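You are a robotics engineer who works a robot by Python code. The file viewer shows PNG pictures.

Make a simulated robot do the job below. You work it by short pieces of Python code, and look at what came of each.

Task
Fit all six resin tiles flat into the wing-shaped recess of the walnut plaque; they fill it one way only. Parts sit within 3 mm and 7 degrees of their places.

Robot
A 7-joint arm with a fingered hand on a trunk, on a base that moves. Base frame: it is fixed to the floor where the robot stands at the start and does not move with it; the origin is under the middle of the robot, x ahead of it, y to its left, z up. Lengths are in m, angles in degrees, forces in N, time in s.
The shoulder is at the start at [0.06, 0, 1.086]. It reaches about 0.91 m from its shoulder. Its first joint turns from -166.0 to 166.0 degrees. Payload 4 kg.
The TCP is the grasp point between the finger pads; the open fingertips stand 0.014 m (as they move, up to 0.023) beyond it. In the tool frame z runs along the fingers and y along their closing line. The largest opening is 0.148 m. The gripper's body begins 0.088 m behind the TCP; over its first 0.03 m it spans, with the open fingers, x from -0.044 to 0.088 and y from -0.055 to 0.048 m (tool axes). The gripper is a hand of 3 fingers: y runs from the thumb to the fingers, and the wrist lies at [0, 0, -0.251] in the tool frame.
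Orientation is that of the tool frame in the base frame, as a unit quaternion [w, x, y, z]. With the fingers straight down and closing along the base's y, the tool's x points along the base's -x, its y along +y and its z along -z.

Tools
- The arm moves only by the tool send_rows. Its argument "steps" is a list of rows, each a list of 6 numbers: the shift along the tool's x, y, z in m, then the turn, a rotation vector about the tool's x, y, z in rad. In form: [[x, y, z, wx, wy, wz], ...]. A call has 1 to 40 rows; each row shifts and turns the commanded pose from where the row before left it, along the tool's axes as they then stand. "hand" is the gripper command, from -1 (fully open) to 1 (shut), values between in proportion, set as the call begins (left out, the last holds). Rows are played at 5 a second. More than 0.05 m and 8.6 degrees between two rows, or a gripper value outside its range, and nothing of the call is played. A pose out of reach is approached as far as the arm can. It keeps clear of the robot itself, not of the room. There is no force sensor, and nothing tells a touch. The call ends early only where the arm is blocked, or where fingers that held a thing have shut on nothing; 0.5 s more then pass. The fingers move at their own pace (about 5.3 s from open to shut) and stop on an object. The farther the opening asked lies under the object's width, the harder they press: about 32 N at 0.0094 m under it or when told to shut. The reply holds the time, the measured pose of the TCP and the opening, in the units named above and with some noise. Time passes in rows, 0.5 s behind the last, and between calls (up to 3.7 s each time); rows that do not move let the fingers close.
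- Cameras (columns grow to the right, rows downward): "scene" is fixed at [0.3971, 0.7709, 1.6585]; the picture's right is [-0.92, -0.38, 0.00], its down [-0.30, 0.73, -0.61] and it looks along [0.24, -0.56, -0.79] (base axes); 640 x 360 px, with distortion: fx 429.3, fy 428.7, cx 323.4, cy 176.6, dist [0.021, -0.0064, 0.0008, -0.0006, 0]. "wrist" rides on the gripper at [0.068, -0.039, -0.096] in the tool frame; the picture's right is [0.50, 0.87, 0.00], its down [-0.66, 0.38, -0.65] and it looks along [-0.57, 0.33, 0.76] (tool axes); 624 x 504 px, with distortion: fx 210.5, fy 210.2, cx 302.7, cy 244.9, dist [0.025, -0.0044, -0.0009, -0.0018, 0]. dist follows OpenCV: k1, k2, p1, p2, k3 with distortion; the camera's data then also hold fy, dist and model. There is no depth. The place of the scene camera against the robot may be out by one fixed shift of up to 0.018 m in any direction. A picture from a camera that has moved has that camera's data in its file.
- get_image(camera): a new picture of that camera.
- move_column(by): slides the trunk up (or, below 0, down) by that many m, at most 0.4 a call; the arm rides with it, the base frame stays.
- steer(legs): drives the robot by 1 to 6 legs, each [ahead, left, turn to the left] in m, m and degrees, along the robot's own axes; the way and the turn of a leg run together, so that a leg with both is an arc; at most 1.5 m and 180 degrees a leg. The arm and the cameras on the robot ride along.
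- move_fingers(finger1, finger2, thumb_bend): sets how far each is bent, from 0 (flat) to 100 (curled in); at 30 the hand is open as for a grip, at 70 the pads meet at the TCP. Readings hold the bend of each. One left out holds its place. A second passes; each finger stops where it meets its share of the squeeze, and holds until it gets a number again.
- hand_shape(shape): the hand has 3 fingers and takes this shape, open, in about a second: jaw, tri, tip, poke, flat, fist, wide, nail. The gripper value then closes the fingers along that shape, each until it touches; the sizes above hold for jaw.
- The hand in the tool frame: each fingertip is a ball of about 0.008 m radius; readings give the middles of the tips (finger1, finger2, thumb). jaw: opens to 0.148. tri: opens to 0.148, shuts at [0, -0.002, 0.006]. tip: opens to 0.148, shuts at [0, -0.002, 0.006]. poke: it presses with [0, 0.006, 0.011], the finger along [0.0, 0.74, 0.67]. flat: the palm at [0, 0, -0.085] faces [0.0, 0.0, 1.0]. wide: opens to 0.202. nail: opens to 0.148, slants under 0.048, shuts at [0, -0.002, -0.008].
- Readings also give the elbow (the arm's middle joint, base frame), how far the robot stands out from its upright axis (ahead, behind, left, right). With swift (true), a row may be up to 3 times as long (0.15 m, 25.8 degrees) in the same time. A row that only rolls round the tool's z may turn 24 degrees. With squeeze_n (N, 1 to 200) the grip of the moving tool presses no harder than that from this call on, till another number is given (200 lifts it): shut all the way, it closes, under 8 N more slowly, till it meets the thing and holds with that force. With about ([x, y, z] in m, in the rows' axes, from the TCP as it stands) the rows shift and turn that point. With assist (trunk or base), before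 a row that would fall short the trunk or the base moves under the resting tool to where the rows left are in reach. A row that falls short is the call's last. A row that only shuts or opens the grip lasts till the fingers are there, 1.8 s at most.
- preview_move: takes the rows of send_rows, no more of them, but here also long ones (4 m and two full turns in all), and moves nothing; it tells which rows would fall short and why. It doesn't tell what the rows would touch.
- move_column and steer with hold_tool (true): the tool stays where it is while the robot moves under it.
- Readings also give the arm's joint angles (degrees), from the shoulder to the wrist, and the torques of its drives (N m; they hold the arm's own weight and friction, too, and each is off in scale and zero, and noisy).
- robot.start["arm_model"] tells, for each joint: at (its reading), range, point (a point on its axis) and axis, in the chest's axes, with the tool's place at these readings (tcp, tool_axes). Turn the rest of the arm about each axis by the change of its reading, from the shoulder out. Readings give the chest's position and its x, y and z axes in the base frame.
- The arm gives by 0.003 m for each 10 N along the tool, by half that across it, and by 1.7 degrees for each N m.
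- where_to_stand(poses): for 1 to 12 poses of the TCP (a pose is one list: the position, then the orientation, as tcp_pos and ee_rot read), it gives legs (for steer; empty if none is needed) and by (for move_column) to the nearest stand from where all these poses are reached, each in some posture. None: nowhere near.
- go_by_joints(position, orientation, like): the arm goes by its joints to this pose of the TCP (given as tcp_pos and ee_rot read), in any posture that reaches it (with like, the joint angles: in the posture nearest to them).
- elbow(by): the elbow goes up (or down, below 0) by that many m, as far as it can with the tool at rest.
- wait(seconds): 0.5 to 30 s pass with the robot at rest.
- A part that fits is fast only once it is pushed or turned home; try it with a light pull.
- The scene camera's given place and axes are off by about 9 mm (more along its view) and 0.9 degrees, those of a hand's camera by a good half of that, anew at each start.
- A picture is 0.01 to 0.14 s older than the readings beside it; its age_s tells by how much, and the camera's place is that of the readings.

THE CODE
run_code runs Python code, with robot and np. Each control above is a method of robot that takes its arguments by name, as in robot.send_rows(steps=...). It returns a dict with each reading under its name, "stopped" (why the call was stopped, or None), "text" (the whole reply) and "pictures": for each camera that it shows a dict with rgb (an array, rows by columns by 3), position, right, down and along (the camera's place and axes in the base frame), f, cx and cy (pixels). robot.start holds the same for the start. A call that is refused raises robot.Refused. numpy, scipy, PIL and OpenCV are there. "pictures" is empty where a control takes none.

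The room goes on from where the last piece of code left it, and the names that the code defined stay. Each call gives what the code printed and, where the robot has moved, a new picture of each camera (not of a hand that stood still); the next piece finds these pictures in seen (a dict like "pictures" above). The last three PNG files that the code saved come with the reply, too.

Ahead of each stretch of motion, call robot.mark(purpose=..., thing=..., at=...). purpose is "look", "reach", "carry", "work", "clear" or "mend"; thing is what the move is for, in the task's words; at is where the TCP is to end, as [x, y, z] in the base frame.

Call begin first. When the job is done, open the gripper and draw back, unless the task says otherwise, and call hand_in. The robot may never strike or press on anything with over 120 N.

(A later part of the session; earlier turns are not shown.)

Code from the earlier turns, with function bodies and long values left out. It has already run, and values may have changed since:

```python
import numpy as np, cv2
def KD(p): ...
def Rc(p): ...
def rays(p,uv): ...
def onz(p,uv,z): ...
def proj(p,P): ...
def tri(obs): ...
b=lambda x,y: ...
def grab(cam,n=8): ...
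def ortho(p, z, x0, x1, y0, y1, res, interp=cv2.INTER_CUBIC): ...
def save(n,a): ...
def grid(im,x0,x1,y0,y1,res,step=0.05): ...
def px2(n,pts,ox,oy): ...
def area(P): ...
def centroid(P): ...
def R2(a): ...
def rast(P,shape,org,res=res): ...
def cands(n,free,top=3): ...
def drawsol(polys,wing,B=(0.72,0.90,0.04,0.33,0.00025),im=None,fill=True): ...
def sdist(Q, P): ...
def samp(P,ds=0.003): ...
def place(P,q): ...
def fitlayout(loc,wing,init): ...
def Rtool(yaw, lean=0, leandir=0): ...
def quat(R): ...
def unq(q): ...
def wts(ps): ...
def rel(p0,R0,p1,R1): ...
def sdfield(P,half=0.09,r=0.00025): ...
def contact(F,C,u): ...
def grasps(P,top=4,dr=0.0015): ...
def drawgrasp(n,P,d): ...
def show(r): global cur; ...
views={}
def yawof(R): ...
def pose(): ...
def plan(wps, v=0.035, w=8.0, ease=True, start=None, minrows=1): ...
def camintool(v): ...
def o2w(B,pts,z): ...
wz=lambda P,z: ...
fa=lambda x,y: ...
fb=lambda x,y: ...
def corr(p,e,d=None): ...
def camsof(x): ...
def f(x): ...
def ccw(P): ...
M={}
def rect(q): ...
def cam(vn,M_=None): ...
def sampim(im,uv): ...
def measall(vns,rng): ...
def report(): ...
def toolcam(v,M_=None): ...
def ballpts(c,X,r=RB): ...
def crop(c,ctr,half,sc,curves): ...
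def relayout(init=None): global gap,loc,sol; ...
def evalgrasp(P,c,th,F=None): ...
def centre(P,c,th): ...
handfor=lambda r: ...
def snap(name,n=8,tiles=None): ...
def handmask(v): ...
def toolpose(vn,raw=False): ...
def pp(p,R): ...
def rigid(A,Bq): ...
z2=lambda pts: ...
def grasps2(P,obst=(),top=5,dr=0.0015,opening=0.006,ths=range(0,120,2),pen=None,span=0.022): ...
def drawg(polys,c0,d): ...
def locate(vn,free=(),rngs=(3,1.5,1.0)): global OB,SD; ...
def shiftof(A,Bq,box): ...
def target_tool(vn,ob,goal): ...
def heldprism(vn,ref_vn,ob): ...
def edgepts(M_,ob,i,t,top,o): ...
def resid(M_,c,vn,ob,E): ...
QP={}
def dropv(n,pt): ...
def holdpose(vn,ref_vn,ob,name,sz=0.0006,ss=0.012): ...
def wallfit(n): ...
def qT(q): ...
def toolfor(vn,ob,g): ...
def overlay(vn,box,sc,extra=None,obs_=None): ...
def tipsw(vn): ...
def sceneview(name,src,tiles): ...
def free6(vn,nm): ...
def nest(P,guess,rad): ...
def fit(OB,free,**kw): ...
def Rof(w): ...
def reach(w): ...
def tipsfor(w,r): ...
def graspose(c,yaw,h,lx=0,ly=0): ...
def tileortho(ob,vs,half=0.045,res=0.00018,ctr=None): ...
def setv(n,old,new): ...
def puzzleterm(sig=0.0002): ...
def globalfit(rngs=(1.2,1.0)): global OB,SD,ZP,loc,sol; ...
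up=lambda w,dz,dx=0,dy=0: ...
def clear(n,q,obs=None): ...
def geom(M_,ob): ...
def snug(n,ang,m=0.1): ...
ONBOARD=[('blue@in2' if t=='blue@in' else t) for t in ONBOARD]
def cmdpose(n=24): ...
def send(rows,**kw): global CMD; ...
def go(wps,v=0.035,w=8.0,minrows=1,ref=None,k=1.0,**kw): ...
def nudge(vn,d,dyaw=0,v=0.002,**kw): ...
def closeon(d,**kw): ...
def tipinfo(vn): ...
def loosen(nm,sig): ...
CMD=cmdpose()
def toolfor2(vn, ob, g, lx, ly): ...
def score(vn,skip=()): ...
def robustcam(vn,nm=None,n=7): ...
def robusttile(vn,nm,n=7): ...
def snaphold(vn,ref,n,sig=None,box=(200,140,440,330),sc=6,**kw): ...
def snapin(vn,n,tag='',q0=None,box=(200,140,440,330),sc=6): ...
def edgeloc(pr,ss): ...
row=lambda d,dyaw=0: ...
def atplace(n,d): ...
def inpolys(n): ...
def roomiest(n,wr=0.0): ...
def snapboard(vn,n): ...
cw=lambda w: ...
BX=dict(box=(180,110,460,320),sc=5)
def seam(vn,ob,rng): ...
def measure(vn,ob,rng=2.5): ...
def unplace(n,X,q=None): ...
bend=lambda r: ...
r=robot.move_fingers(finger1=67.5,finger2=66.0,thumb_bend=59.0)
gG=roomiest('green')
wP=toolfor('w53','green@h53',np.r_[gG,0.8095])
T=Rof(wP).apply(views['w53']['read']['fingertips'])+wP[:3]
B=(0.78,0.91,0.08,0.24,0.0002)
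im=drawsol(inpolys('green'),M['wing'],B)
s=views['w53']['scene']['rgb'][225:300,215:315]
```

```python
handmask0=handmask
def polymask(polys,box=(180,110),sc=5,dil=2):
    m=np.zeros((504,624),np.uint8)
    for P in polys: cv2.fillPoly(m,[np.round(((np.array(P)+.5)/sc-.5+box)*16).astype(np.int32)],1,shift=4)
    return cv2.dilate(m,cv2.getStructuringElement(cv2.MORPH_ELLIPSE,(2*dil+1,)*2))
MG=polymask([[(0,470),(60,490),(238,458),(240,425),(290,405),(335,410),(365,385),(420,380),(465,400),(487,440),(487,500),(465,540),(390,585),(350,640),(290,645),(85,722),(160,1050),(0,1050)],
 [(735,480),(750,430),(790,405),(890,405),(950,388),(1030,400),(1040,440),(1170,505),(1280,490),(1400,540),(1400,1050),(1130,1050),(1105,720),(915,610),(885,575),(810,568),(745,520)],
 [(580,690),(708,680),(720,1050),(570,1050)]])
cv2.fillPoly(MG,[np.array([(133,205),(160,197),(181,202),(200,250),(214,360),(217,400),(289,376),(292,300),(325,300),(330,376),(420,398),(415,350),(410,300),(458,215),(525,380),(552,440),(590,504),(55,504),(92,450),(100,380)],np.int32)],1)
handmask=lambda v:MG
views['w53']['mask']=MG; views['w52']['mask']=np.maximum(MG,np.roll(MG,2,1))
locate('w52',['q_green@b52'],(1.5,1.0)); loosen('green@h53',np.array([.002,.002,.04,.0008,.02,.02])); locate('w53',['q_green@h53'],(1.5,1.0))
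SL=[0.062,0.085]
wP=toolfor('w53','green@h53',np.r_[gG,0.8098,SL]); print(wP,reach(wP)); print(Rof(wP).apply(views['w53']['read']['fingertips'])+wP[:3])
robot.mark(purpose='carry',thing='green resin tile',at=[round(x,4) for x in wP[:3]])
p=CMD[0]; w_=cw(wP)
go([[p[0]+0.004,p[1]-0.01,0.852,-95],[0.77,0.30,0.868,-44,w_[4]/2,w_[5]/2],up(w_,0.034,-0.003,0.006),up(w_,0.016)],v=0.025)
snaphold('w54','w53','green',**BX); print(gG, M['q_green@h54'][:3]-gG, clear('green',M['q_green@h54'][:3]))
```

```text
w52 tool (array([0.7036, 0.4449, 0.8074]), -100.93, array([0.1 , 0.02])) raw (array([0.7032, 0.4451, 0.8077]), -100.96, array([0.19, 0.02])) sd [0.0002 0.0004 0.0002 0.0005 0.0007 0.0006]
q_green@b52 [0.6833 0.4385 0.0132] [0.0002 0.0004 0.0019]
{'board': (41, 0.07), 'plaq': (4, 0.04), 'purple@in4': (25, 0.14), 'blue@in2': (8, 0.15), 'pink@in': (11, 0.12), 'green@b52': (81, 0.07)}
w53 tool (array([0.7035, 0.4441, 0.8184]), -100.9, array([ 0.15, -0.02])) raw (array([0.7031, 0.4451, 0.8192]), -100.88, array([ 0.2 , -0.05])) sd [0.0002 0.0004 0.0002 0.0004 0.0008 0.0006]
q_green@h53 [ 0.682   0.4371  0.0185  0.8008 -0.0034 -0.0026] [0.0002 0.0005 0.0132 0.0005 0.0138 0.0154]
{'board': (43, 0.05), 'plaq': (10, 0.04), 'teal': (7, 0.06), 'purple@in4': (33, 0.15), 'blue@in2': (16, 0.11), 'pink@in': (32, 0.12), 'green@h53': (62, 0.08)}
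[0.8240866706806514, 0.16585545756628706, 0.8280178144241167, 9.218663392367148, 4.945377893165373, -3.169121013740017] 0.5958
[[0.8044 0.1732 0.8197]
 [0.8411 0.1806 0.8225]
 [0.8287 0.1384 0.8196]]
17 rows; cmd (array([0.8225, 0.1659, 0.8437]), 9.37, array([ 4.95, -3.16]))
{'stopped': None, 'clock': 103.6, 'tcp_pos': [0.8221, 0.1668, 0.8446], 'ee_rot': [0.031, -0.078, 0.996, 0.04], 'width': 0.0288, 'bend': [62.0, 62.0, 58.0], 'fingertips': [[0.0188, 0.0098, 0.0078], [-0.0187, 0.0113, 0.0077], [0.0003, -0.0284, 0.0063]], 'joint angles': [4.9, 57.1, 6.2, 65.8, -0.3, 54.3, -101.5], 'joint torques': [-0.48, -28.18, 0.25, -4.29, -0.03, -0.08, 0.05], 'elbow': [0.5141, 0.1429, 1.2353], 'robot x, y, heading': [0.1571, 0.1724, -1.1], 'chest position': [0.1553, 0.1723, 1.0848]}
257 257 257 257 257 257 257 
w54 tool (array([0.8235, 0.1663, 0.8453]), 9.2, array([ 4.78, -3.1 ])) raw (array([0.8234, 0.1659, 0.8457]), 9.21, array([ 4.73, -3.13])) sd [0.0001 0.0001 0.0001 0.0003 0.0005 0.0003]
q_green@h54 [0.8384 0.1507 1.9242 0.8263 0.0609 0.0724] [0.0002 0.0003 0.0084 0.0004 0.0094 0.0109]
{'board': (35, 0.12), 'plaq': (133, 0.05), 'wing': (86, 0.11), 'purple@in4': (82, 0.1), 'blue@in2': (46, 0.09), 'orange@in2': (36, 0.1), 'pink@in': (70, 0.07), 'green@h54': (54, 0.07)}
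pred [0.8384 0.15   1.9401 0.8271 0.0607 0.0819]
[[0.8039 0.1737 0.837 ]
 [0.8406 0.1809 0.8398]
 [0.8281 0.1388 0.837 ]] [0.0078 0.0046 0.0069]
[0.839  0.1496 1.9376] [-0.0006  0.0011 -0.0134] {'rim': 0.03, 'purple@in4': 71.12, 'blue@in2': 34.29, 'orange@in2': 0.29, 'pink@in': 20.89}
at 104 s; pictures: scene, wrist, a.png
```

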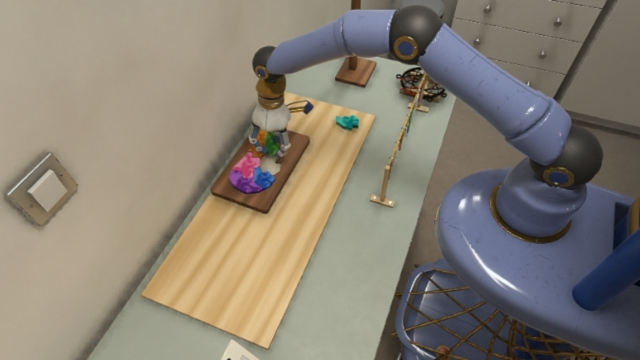

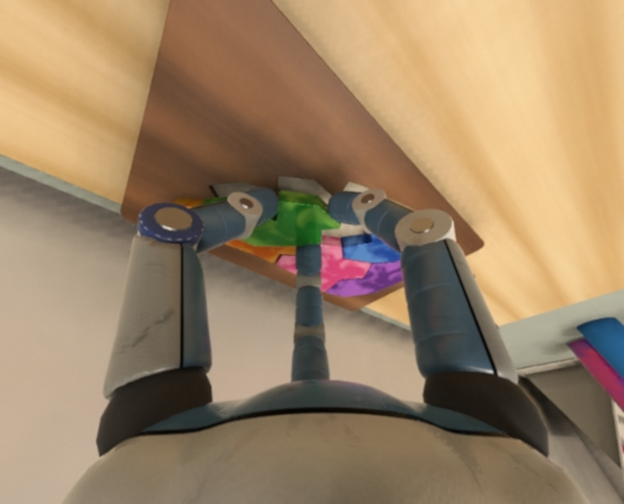

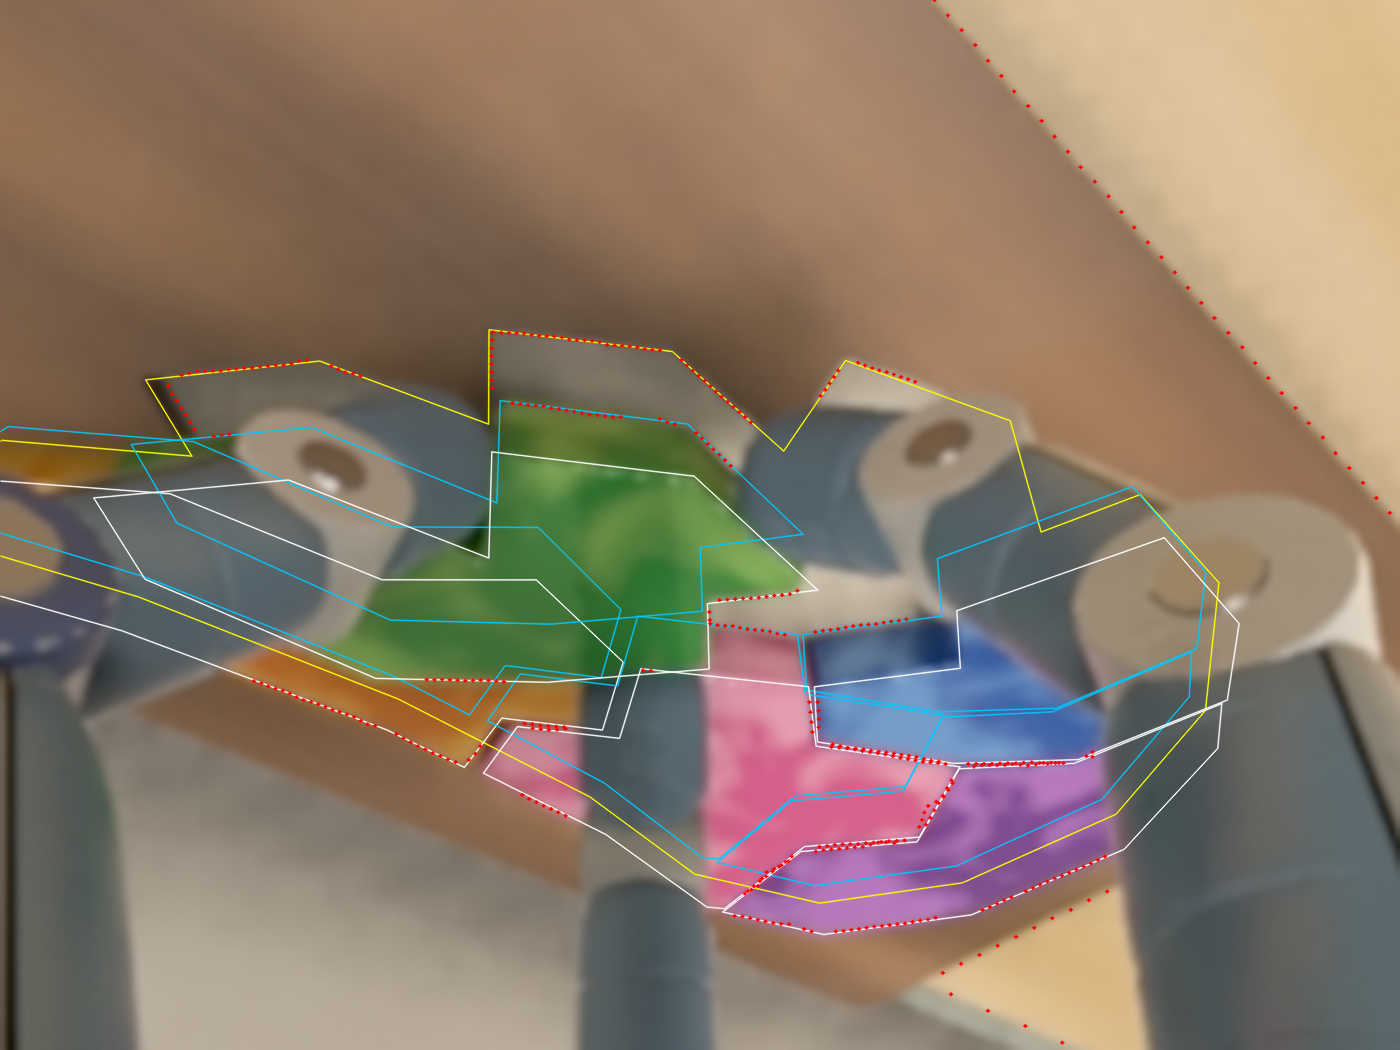

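```python
def crop(vn,box=(195,175,355,260),sc=9,g=0.7):
    x0,y0,x1,y1=box; im=cv2.resize(views[vn]['rgb'][y0:y1,x0:x1],None,fx=sc,fy=sc,interpolation=cv2.INTER_LANCZOS4); return (255*(np.clip(im,0,255)/255)**g).astype(np.uint8)
save('a.png',np.vstack([crop('w53'),crop('w54')]))
loosen('green@h54',np.array([.0001,.0001,.003,.0001,.003,.003]))
M['q_green@h54']=QP['q_green@h54'][2]()
for rng in(1.2,0.8):
    OB=measall(['w52','w53','w54'],rng); SD=fit(OB,['d_w52','d_w53','d_w54','q_green@b52','q_green@h53','q_green@h54'])
for k in ['q_green@b52','q_green@h53','q_green@h54']: print(k,M[k],SD[k])
for vn,t in [('w52','green@b52'),('w53','green@h53'),('w54','green@h54')]:
    E=OB[vn,t]; r_=resid(M,cam(vn),vn,t,E)/E['w']; print(t,{int(i):(int((E['i']==i).sum()),round(float(np.median(r_[E['i']==i])),2)) for i in np.unique(E['i'])})
save('b.png',np.vstack([overlay(v_,(195,175,355,260),9,obs_=OB) for v_ in('w53','w54')]))
```

```text
q_green@b52 [0.6833 0.4385 0.0132] [0.0002 0.0004 0.0019]
q_green@h53 [ 0.682   0.4373  0.0181  0.801  -0.0097  0.0127] [0.0002 0.0004 0.0106 0.0004 0.012  0.011 ]
q_green@h54 [0.8381 0.1498 1.9367 0.8272 0.0457 0.0714] [0.0002 0.0002 0.0107 0.0003 0.0121 0.0111]
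green@b52 {0: (13, 0.05), 3: (12, -0.12), 5: (5, 0.06), 6: (20, -0.06), 7: (11, 0.23), 8: (7, -0.06), 9: (11, 0.19), 10: (2, 0.39)}
green@h53 {5: (5, 0.01), 6: (20, -0.08), 7: (18, 0.07), 8: (7, 0.07), 9: (11, 0.21)}
green@h54 {0: (18, 0.39), 3: (3, -0.16), 6: (10, 0.16), 7: (1, 0.66), 9: (11, -0.07), 10: (8, -0.11)}
at 104 s; pictures: a.png, b.png
```

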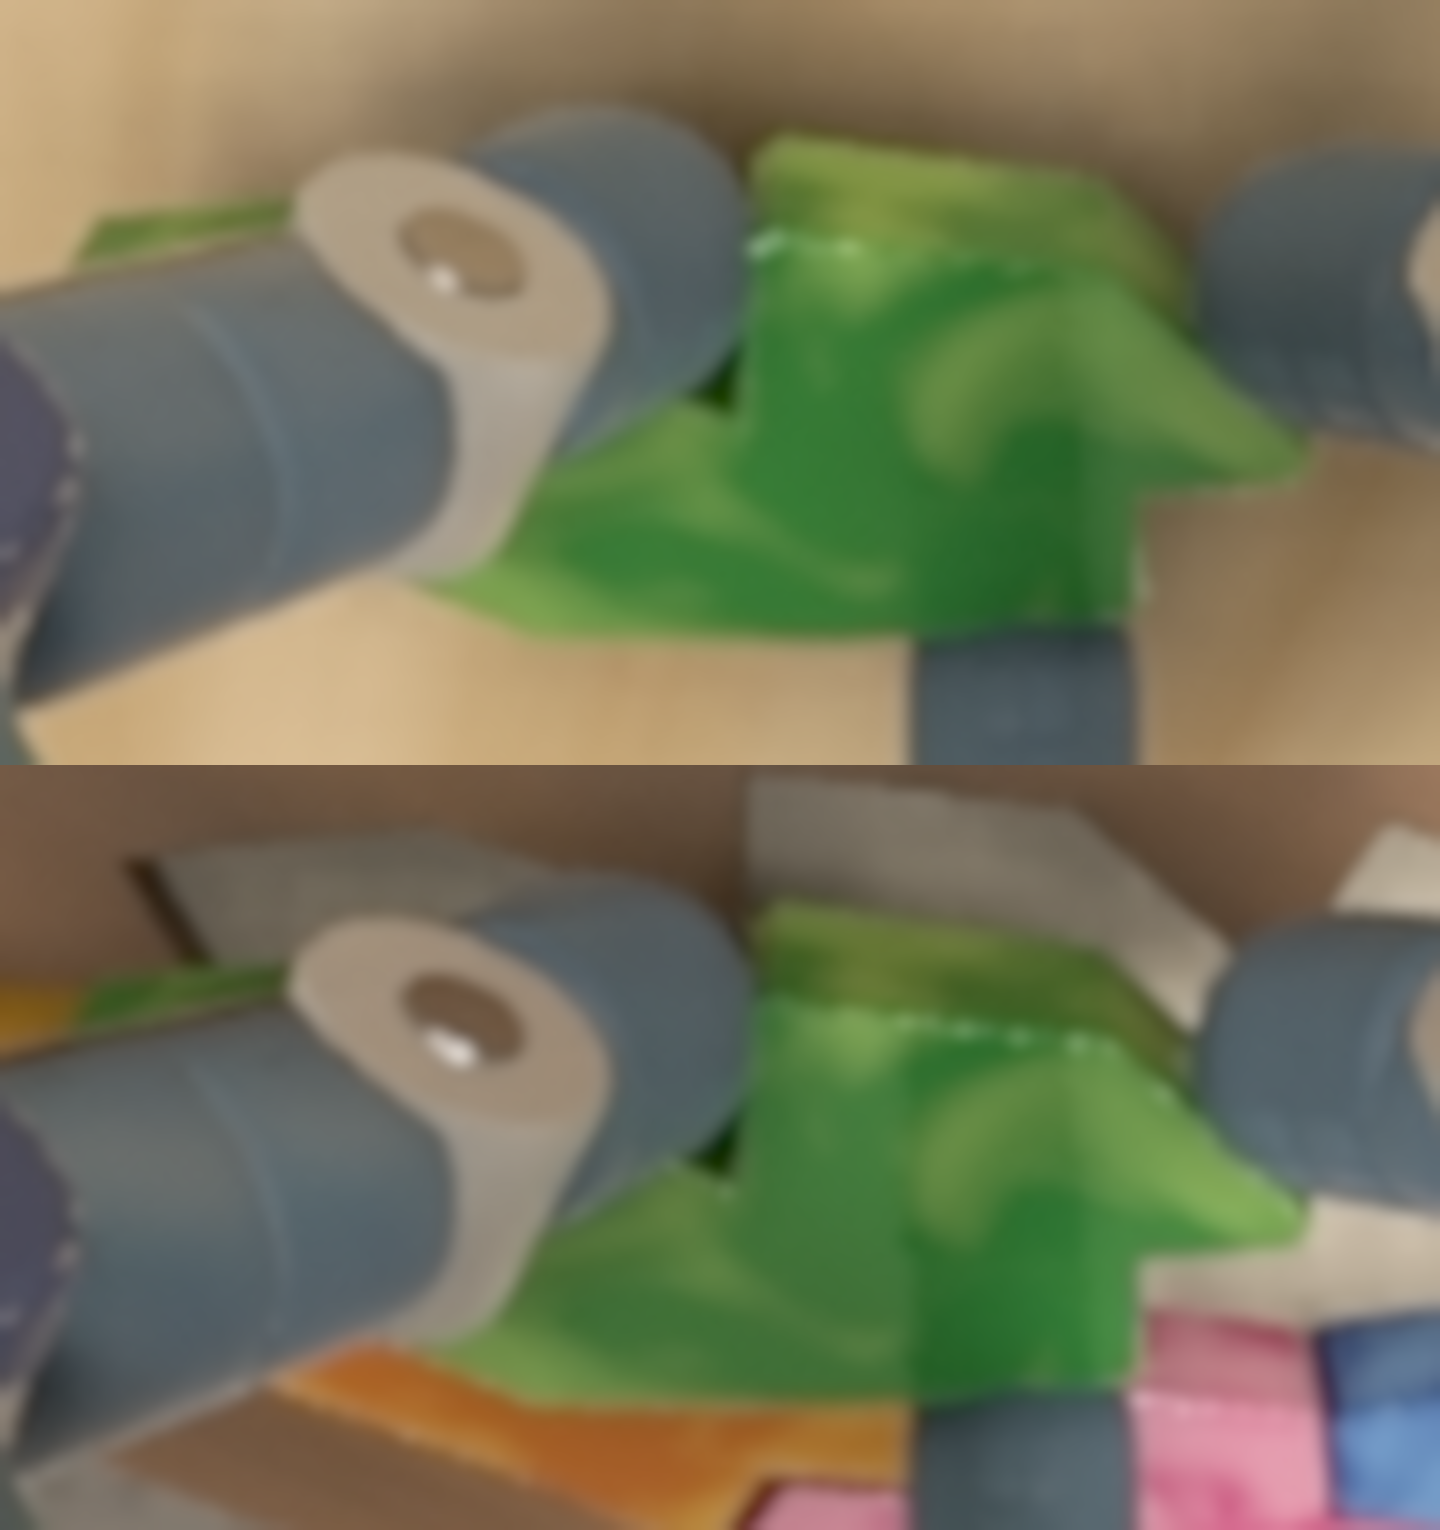

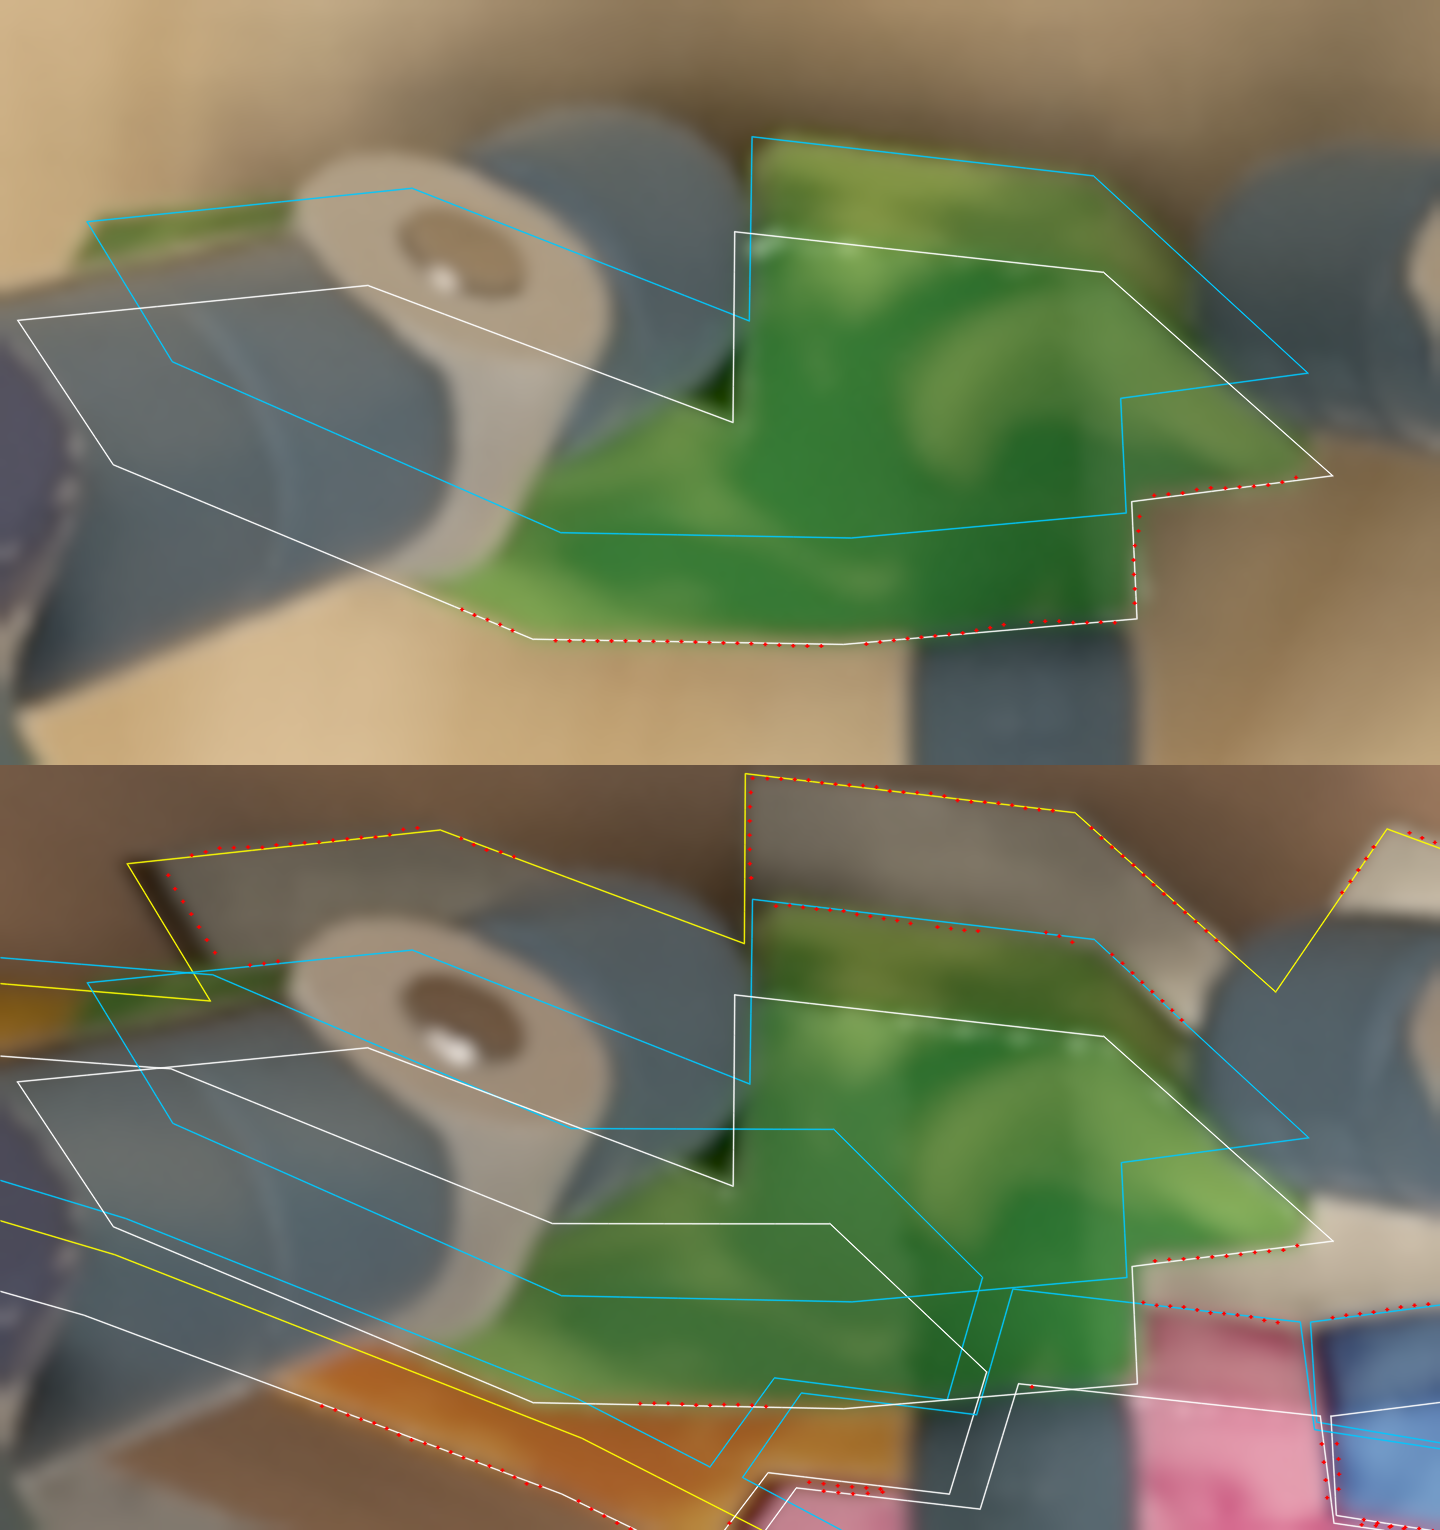

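```python
nudge('w54',[[0,-0.1,-11.0]],0,v=0.004)
TIGHT=[.0002,.0002,.004,.0002,.004,.004]
snaphold('w55','w54','green',sig=TIGHT,box=(195,165,365,290),sc=8); print(gG, M['q_green@h55'][:3]-gG, clear('green',M['q_green@h55'][:3]))
```

```text
5 rows; cmd (array([0.8225, 0.1658, 0.8327]), 9.52, array([ 4.95, -3.16]))
{'stopped': None, 'clock': 105.1, 'tcp_pos': [0.8216, 0.1654, 0.8318], 'ee_rot': [0.031, -0.083, 0.995, 0.039], 'width': 0.0288, 'bend': [62.0, 62.0, 58.0], 'fingertips': [[0.0188, 0.0098, 0.0078], [-0.0187, 0.0113, 0.0077], [0.0003, -0.0284, 0.0063]], 'joint angles': [5.1, 58.1, 6.3, 66.1, -0.5, 53.0, -102.0], 'joint torques': [-0.68, -27.22, 0.57, -4.68, 0.01, -0.15, 0.04], 'elbow': [0.5215, 0.1419, 1.2293], 'robot x, y, heading': [0.1571, 0.1724, -1.1], 'chest position': [0.1552, 0.1722, 1.0848]}
233 233 233 233 233 233 233 
w55 tool (array([0.8226, 0.1658, 0.8333]), 9.64, array([ 4.76, -3.08])) raw (array([0.8223, 0.1653, 0.8318]), 9.61, array([ 4.64, -3.19])) sd [0.0001 0.0001 0.0001 0.0003 0.0006 0.0003]
q_green@h55 [0.8372 0.1497 1.9426 0.8151 0.044  0.0679] [0.0001 0.0001 0.0027 0.0001 0.0033 0.0035]
{'board': (35, 0.12), 'plaq': (137, 0.05), 'wing': (32, 0.23), 'purple@in4': (82, 0.1), 'blue@in2': (52, 0.08), 'orange@in2': (50, 0.12), 'pink@in': (74, 0.05), 'green@h55': (80, 0.13)}
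pred [0.8373 0.1494 1.9442 0.8152 0.0454 0.0709]
[[0.8029 0.173  0.825 ]
 [0.8395 0.1806 0.8277]
 [0.8274 0.1383 0.8249]] [0.0073 0.0055 0.0065]
[0.839  0.1496 1.9376] [-0.0018  0.0001  0.0051] {'rim': -1.11, 'purple@in4': 72.42, 'blue@in2': 35.82, 'orange@in2': 1.92, 'pink@in': 22.78}
at 105 s; pictures: scene, wrist, a.png
```

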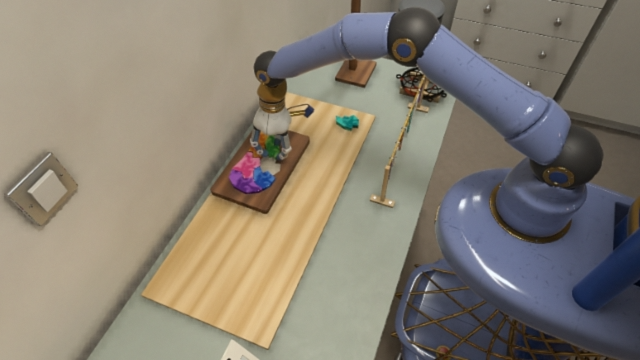

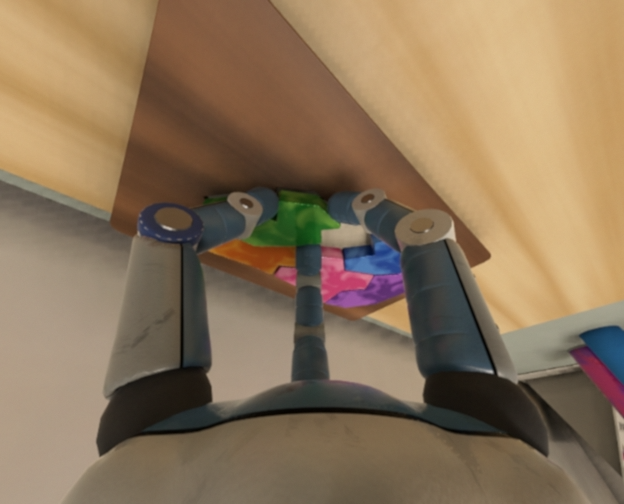

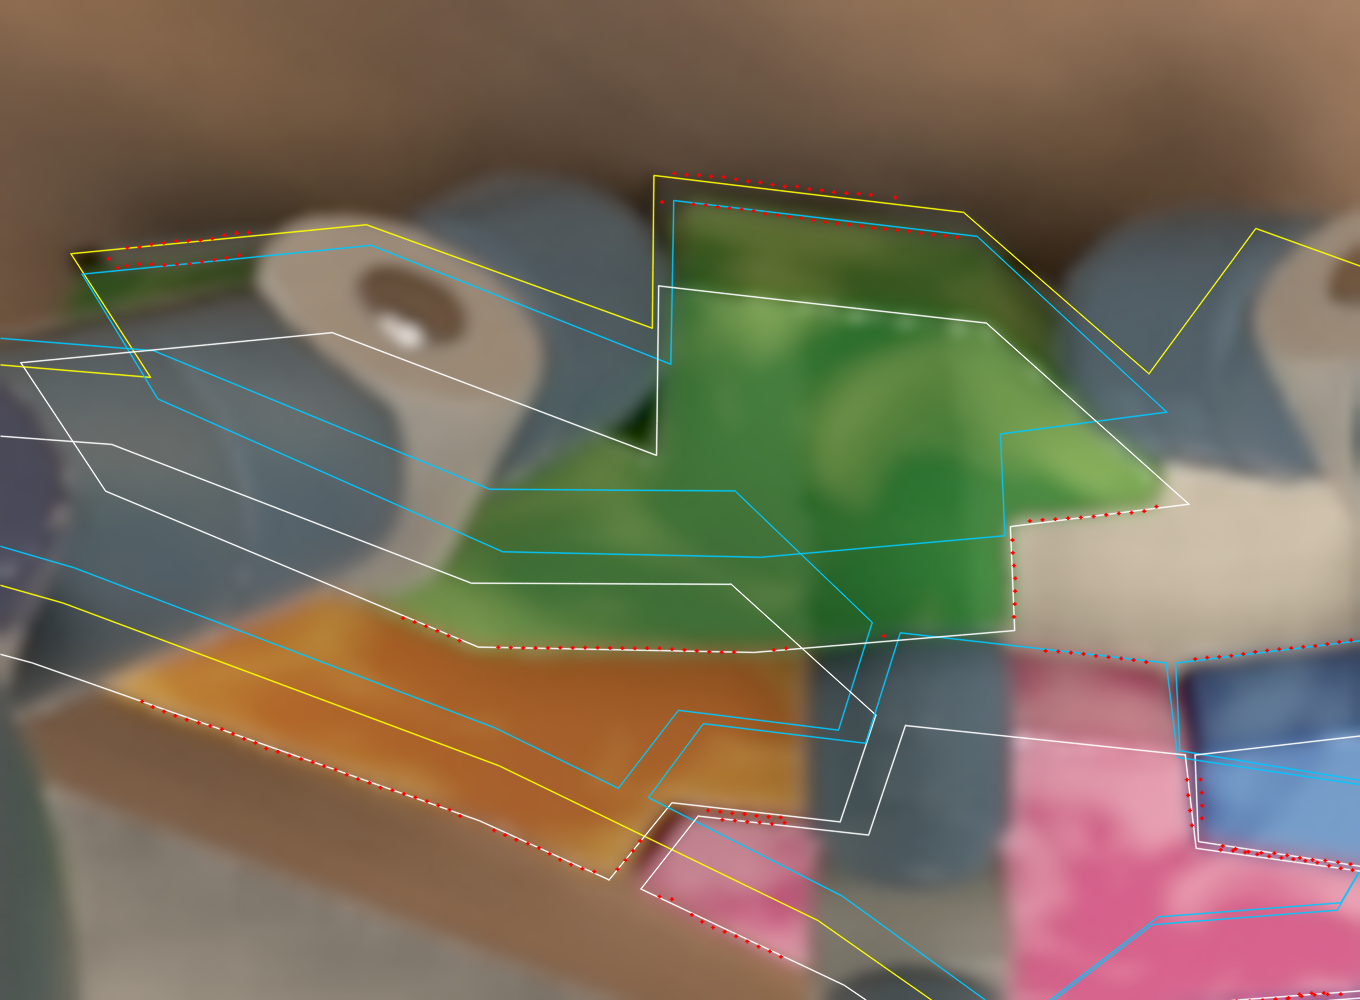

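```python
send([row([0.5,0,-0.5],-0.08),row([0.5,0,-0.7],-0.07),row([0.3,0,-0.6]),row([0.1,0,-0.2])])
GB=dict(box=(195,165,365,290),sc=8)
snaphold('w56','w55','green',sig=TIGHT,**GB); print(gG, M['q_green@h56'][:3]-gG, clear('green',M['q_green@h56'][:3]))
```

```text
4 rows; cmd (array([0.8239, 0.1658, 0.8307]), 9.37, array([ 4.95, -3.17]))
{'stopped': None, 'clock': 105.9, 'tcp_pos': [0.8234, 0.1667, 0.8307], 'ee_rot': [0.031, -0.083, 0.995, 0.039], 'width': 0.0288, 'bend': [62.0, 62.0, 58.0], 'fingertips': [[0.0188, 0.0098, 0.0078], [-0.0187, 0.0113, 0.0077], [0.0003, -0.0284, 0.0063]], 'joint angles': [5.0, 58.8, 6.3, 65.0, -0.6, 53.4, -102.0], 'joint torques': [-0.5, -28.52, 0.81, -4.28, 0.04, -0.15, 0.04], 'elbow': [0.5196, 0.1466, 1.2297], 'robot x, y, heading': [0.1571, 0.1724, -1.1], 'chest position': [0.1552, 0.1722, 1.0848]}
260 260 260 260 259 260 259 
w56 tool (array([0.8256, 0.1656, 0.8311]), 9.67, array([ 4.8 , -3.13])) raw (array([0.8252, 0.1655, 0.8315]), 9.58, array([ 4.76, -3.21])) sd [0.0001 0.0001 0.0001 0.0003 0.0006 0.0002]
q_green@h56 [0.8402 0.1496 1.9418 0.8129 0.0452 0.0677] [0.0001 0.0001 0.0027 0.0001 0.0033 0.0036]
{'board': (33, 0.13), 'plaq': (142, 0.05), 'wing': (33, 0.13), 'purple@in4': (80, 0.12), 'blue@in2': (51, 0.08), 'orange@in2': (48, 0.24), 'pink@in': (78, 0.06), 'green@h56': (88, 0.08)}
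pred [0.8402 0.1496 1.9432 0.8129 0.0449 0.0687]
[[0.8059 0.1728 0.8227]
 [0.8426 0.1804 0.8255]
 [0.8304 0.1381 0.8227]] [0.0072 0.0055 0.0065]
[0.839  0.1496 1.9376] [ 0.0012 -0.      0.0042] {'rim': -0.43, 'purple@in4': 72.31, 'blue@in2': 35.32, 'orange@in2': -0.32, 'pink@in': 20.81}
at 106 s; pictures: scene, wrist, a.png
```

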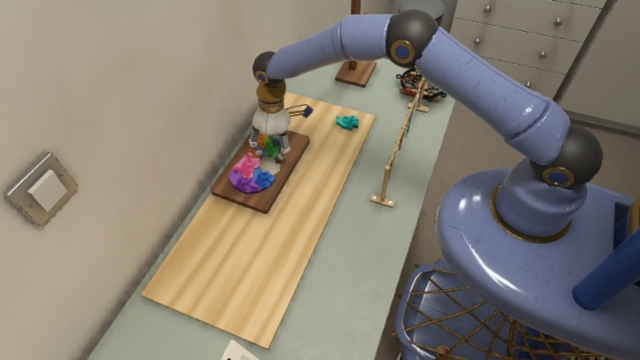

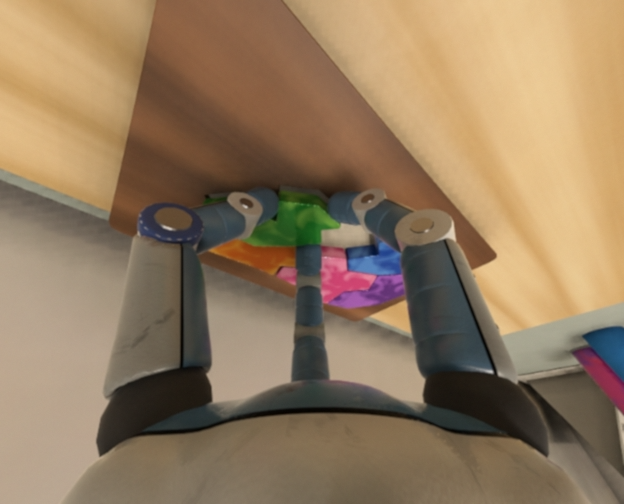

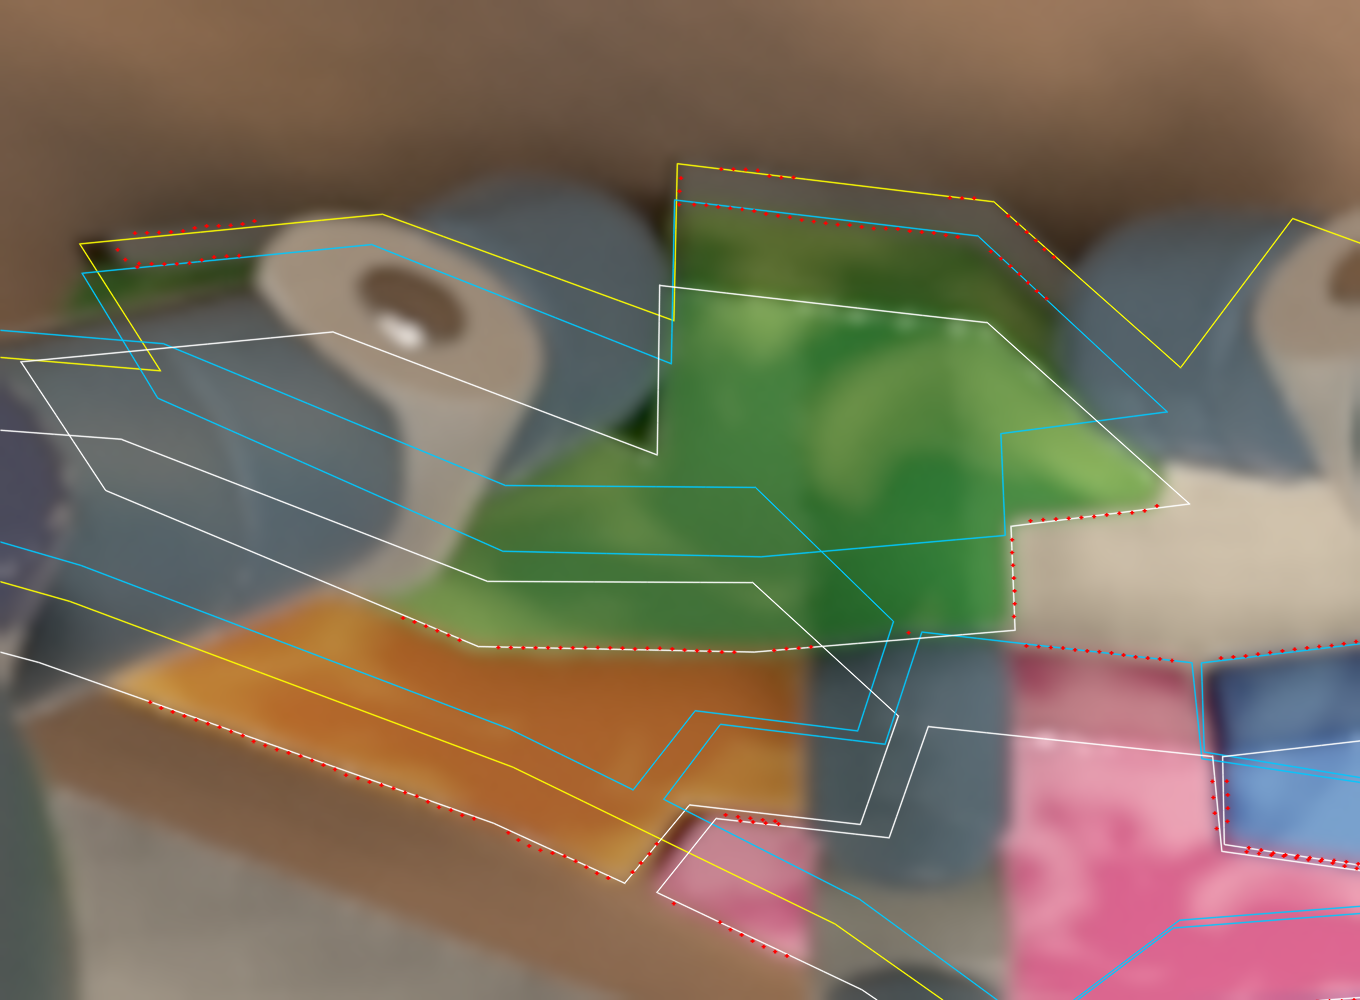

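```python
send([row([-0.3,0.05,-0.2],-0.05),row([-0.2,0.05,-0.4],-0.05),row([0,0,-0.6]),row([0,0,-0.6]),row([0,0,-0.5]),row([0,0,-0.2])])
snaphold('w57','w56','green',sig=np.array(TIGHT)*2,**GB); print(gG, M['q_green@h57'][:3]-gG, clear('green',M['q_green@h57'][:3]))
```

```text
6 rows; cmd (array([0.8234, 0.1659, 0.8282]), 9.27, array([ 4.94, -3.18]))
{'stopped': None, 'clock': 107.7, 'tcp_pos': [0.8242, 0.1658, 0.8282], 'ee_rot': [0.031, -0.079, 0.996, 0.038], 'width': 0.0288, 'bend': [62.0, 62.0, 58.0], 'fingertips': [[0.0188, 0.0098, 0.0078], [-0.0187, 0.0113, 0.0077], [0.0003, -0.0284, 0.0063]], 'joint angles': [5.0, 58.9, 6.2, 65.2, -0.5, 53.0, -101.5], 'joint torques': [-0.85, -28.26, 0.76, -4.48, 0.07, 0.0, 0.01], 'elbow': [0.5219, 0.1441, 1.229], 'robot x, y, heading': [0.1571, 0.1724, -1.1], 'chest position': [0.1552, 0.1722, 1.0848]}
254 192 254 254 254 254 255 
w57 tool (array([0.8252, 0.1655, 0.8291]), 9.17, array([ 4.79, -3.16])) raw (array([0.8245, 0.1655, 0.8299]), 9.19, array([ 4.72, -3.18])) sd [0.0001 0.0001 0.0001 0.0003 0.0006 0.0002]
q_green@h57 [0.8395 0.1492 1.9324 0.811  0.0459 0.0646] [0.0002 0.0002 0.0053 0.0003 0.0063 0.0066]
{'board': (34, 0.11), 'plaq': (145, 0.05), 'wing': (11, 0.16), 'purple@in4': (83, 0.14), 'blue@in2': (52, 0.08), 'orange@in2': (53, 0.18), 'pink@in': (75, 0.06), 'green@h57': (57, 0.05)}
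pred [0.8396 0.1493 1.933  0.8109 0.0456 0.0675]
[[0.8055 0.1729 0.8208]
 [0.8422 0.1801 0.8235]
 [0.8298 0.138  0.8207]] [0.0072 0.0056 0.0065]
[0.839  0.1496 1.9376] [ 0.0005 -0.0004 -0.0052] {'rim': 0.04, 'purple@in4': 72.61, 'blue@in2': 35.66, 'orange@in2': 0.37, 'pink@in': 21.33}
at 108 s; pictures: scene, wrist, a.png
```

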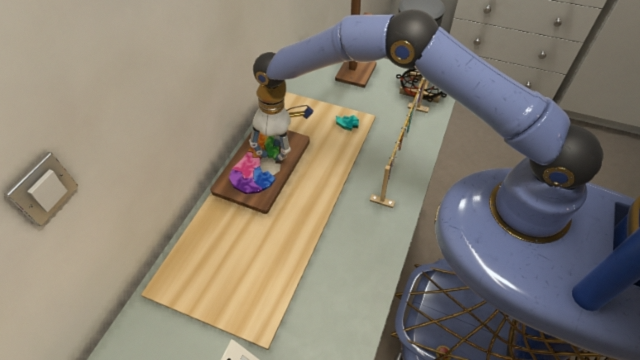

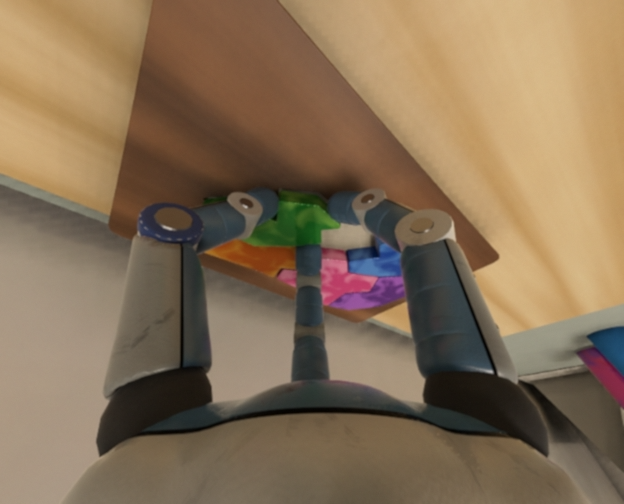

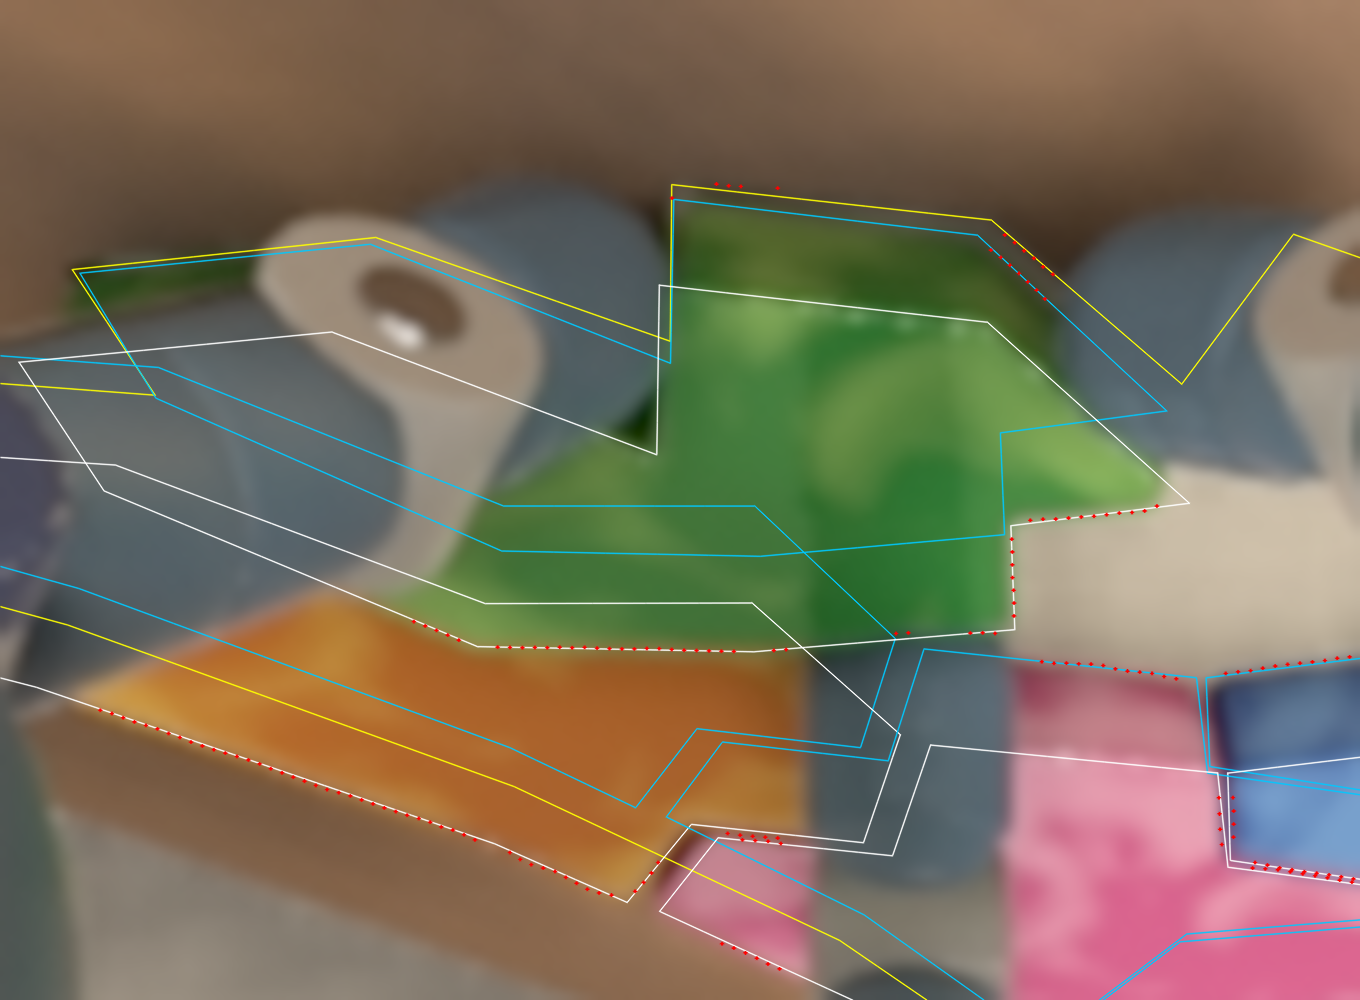

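```python
send([row([-0.1,0.25,-0.2],0.03),row([-0.1,0.15,-0.4],0.03),row([0,0,-0.3])])
snaphold('w58','w57','green',sig=np.array(TIGHT)*2,**GB); print(gG, M['q_green@h58'][:3]-gG, clear('green',M['q_green@h58'][:3]))
```

```text
3 rows; cmd (array([0.8232, 0.1663, 0.8273]), 9.33, array([ 4.94, -3.17]))
{'stopped': None, 'clock': 108.8, 'tcp_pos': [0.8249, 0.1656, 0.8273], 'ee_rot': [0.031, -0.079, 0.996, 0.038], 'width': 0.0288, 'bend': [62.0, 62.0, 58.0], 'fingertips': [[0.0188, 0.0098, 0.0078], [-0.0187, 0.0113, 0.0077], [0.0003, -0.0284, 0.0063]], 'joint angles': [4.9, 59.1, 6.2, 65.0, -0.5, 53.0, -101.5], 'joint torques': [-0.79, -27.51, 0.57, -4.57, 0.01, -0.15, 0.03], 'elbow': [0.5201, 0.1429, 1.2265], 'robot x, y, heading': [0.1571, 0.1724, -1.1], 'chest position': [0.1552, 0.1722, 1.0848]}
251 217 218 251 252 251 252 
w58 tool (array([0.8255, 0.1656, 0.828 ]), 9.17, array([ 4.78, -3.15])) raw (array([0.826 , 0.1665, 0.8276]), 9.17, array([ 4.7 , -3.18])) sd [0.0001 0.0001 0.0001 0.0003 0.0006 0.0002]
q_green@h58 [0.8398 0.1493 1.9309 0.8101 0.0451 0.0619] [0.0002 0.0002 0.0053 0.0003 0.0063 0.0065]
{'board': (33, 0.11), 'plaq': (145, 0.05), 'wing': (6, 0.14), 'purple@in4': (81, 0.19), 'blue@in2': (52, 0.07), 'orange@in2': (52, 0.17), 'pink@in': (76, 0.06), 'green@h58': (60, 0.07)}
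pred [0.8398 0.1494 1.9325 0.81   0.0456 0.0645]
[[0.8059 0.173  0.8197]
 [0.8426 0.1803 0.8224]
 [0.8301 0.1382 0.8196]] [0.0071 0.0057 0.0065]
[0.839  0.1496 1.9376] [ 0.0008 -0.0003 -0.0066] {'rim': -0.11, 'purple@in4': 72.53, 'blue@in2': 35.54, 'orange@in2': 0.12, 'pink@in': 21.08}
at 109 s; pictures: scene, wrist, a.png
```

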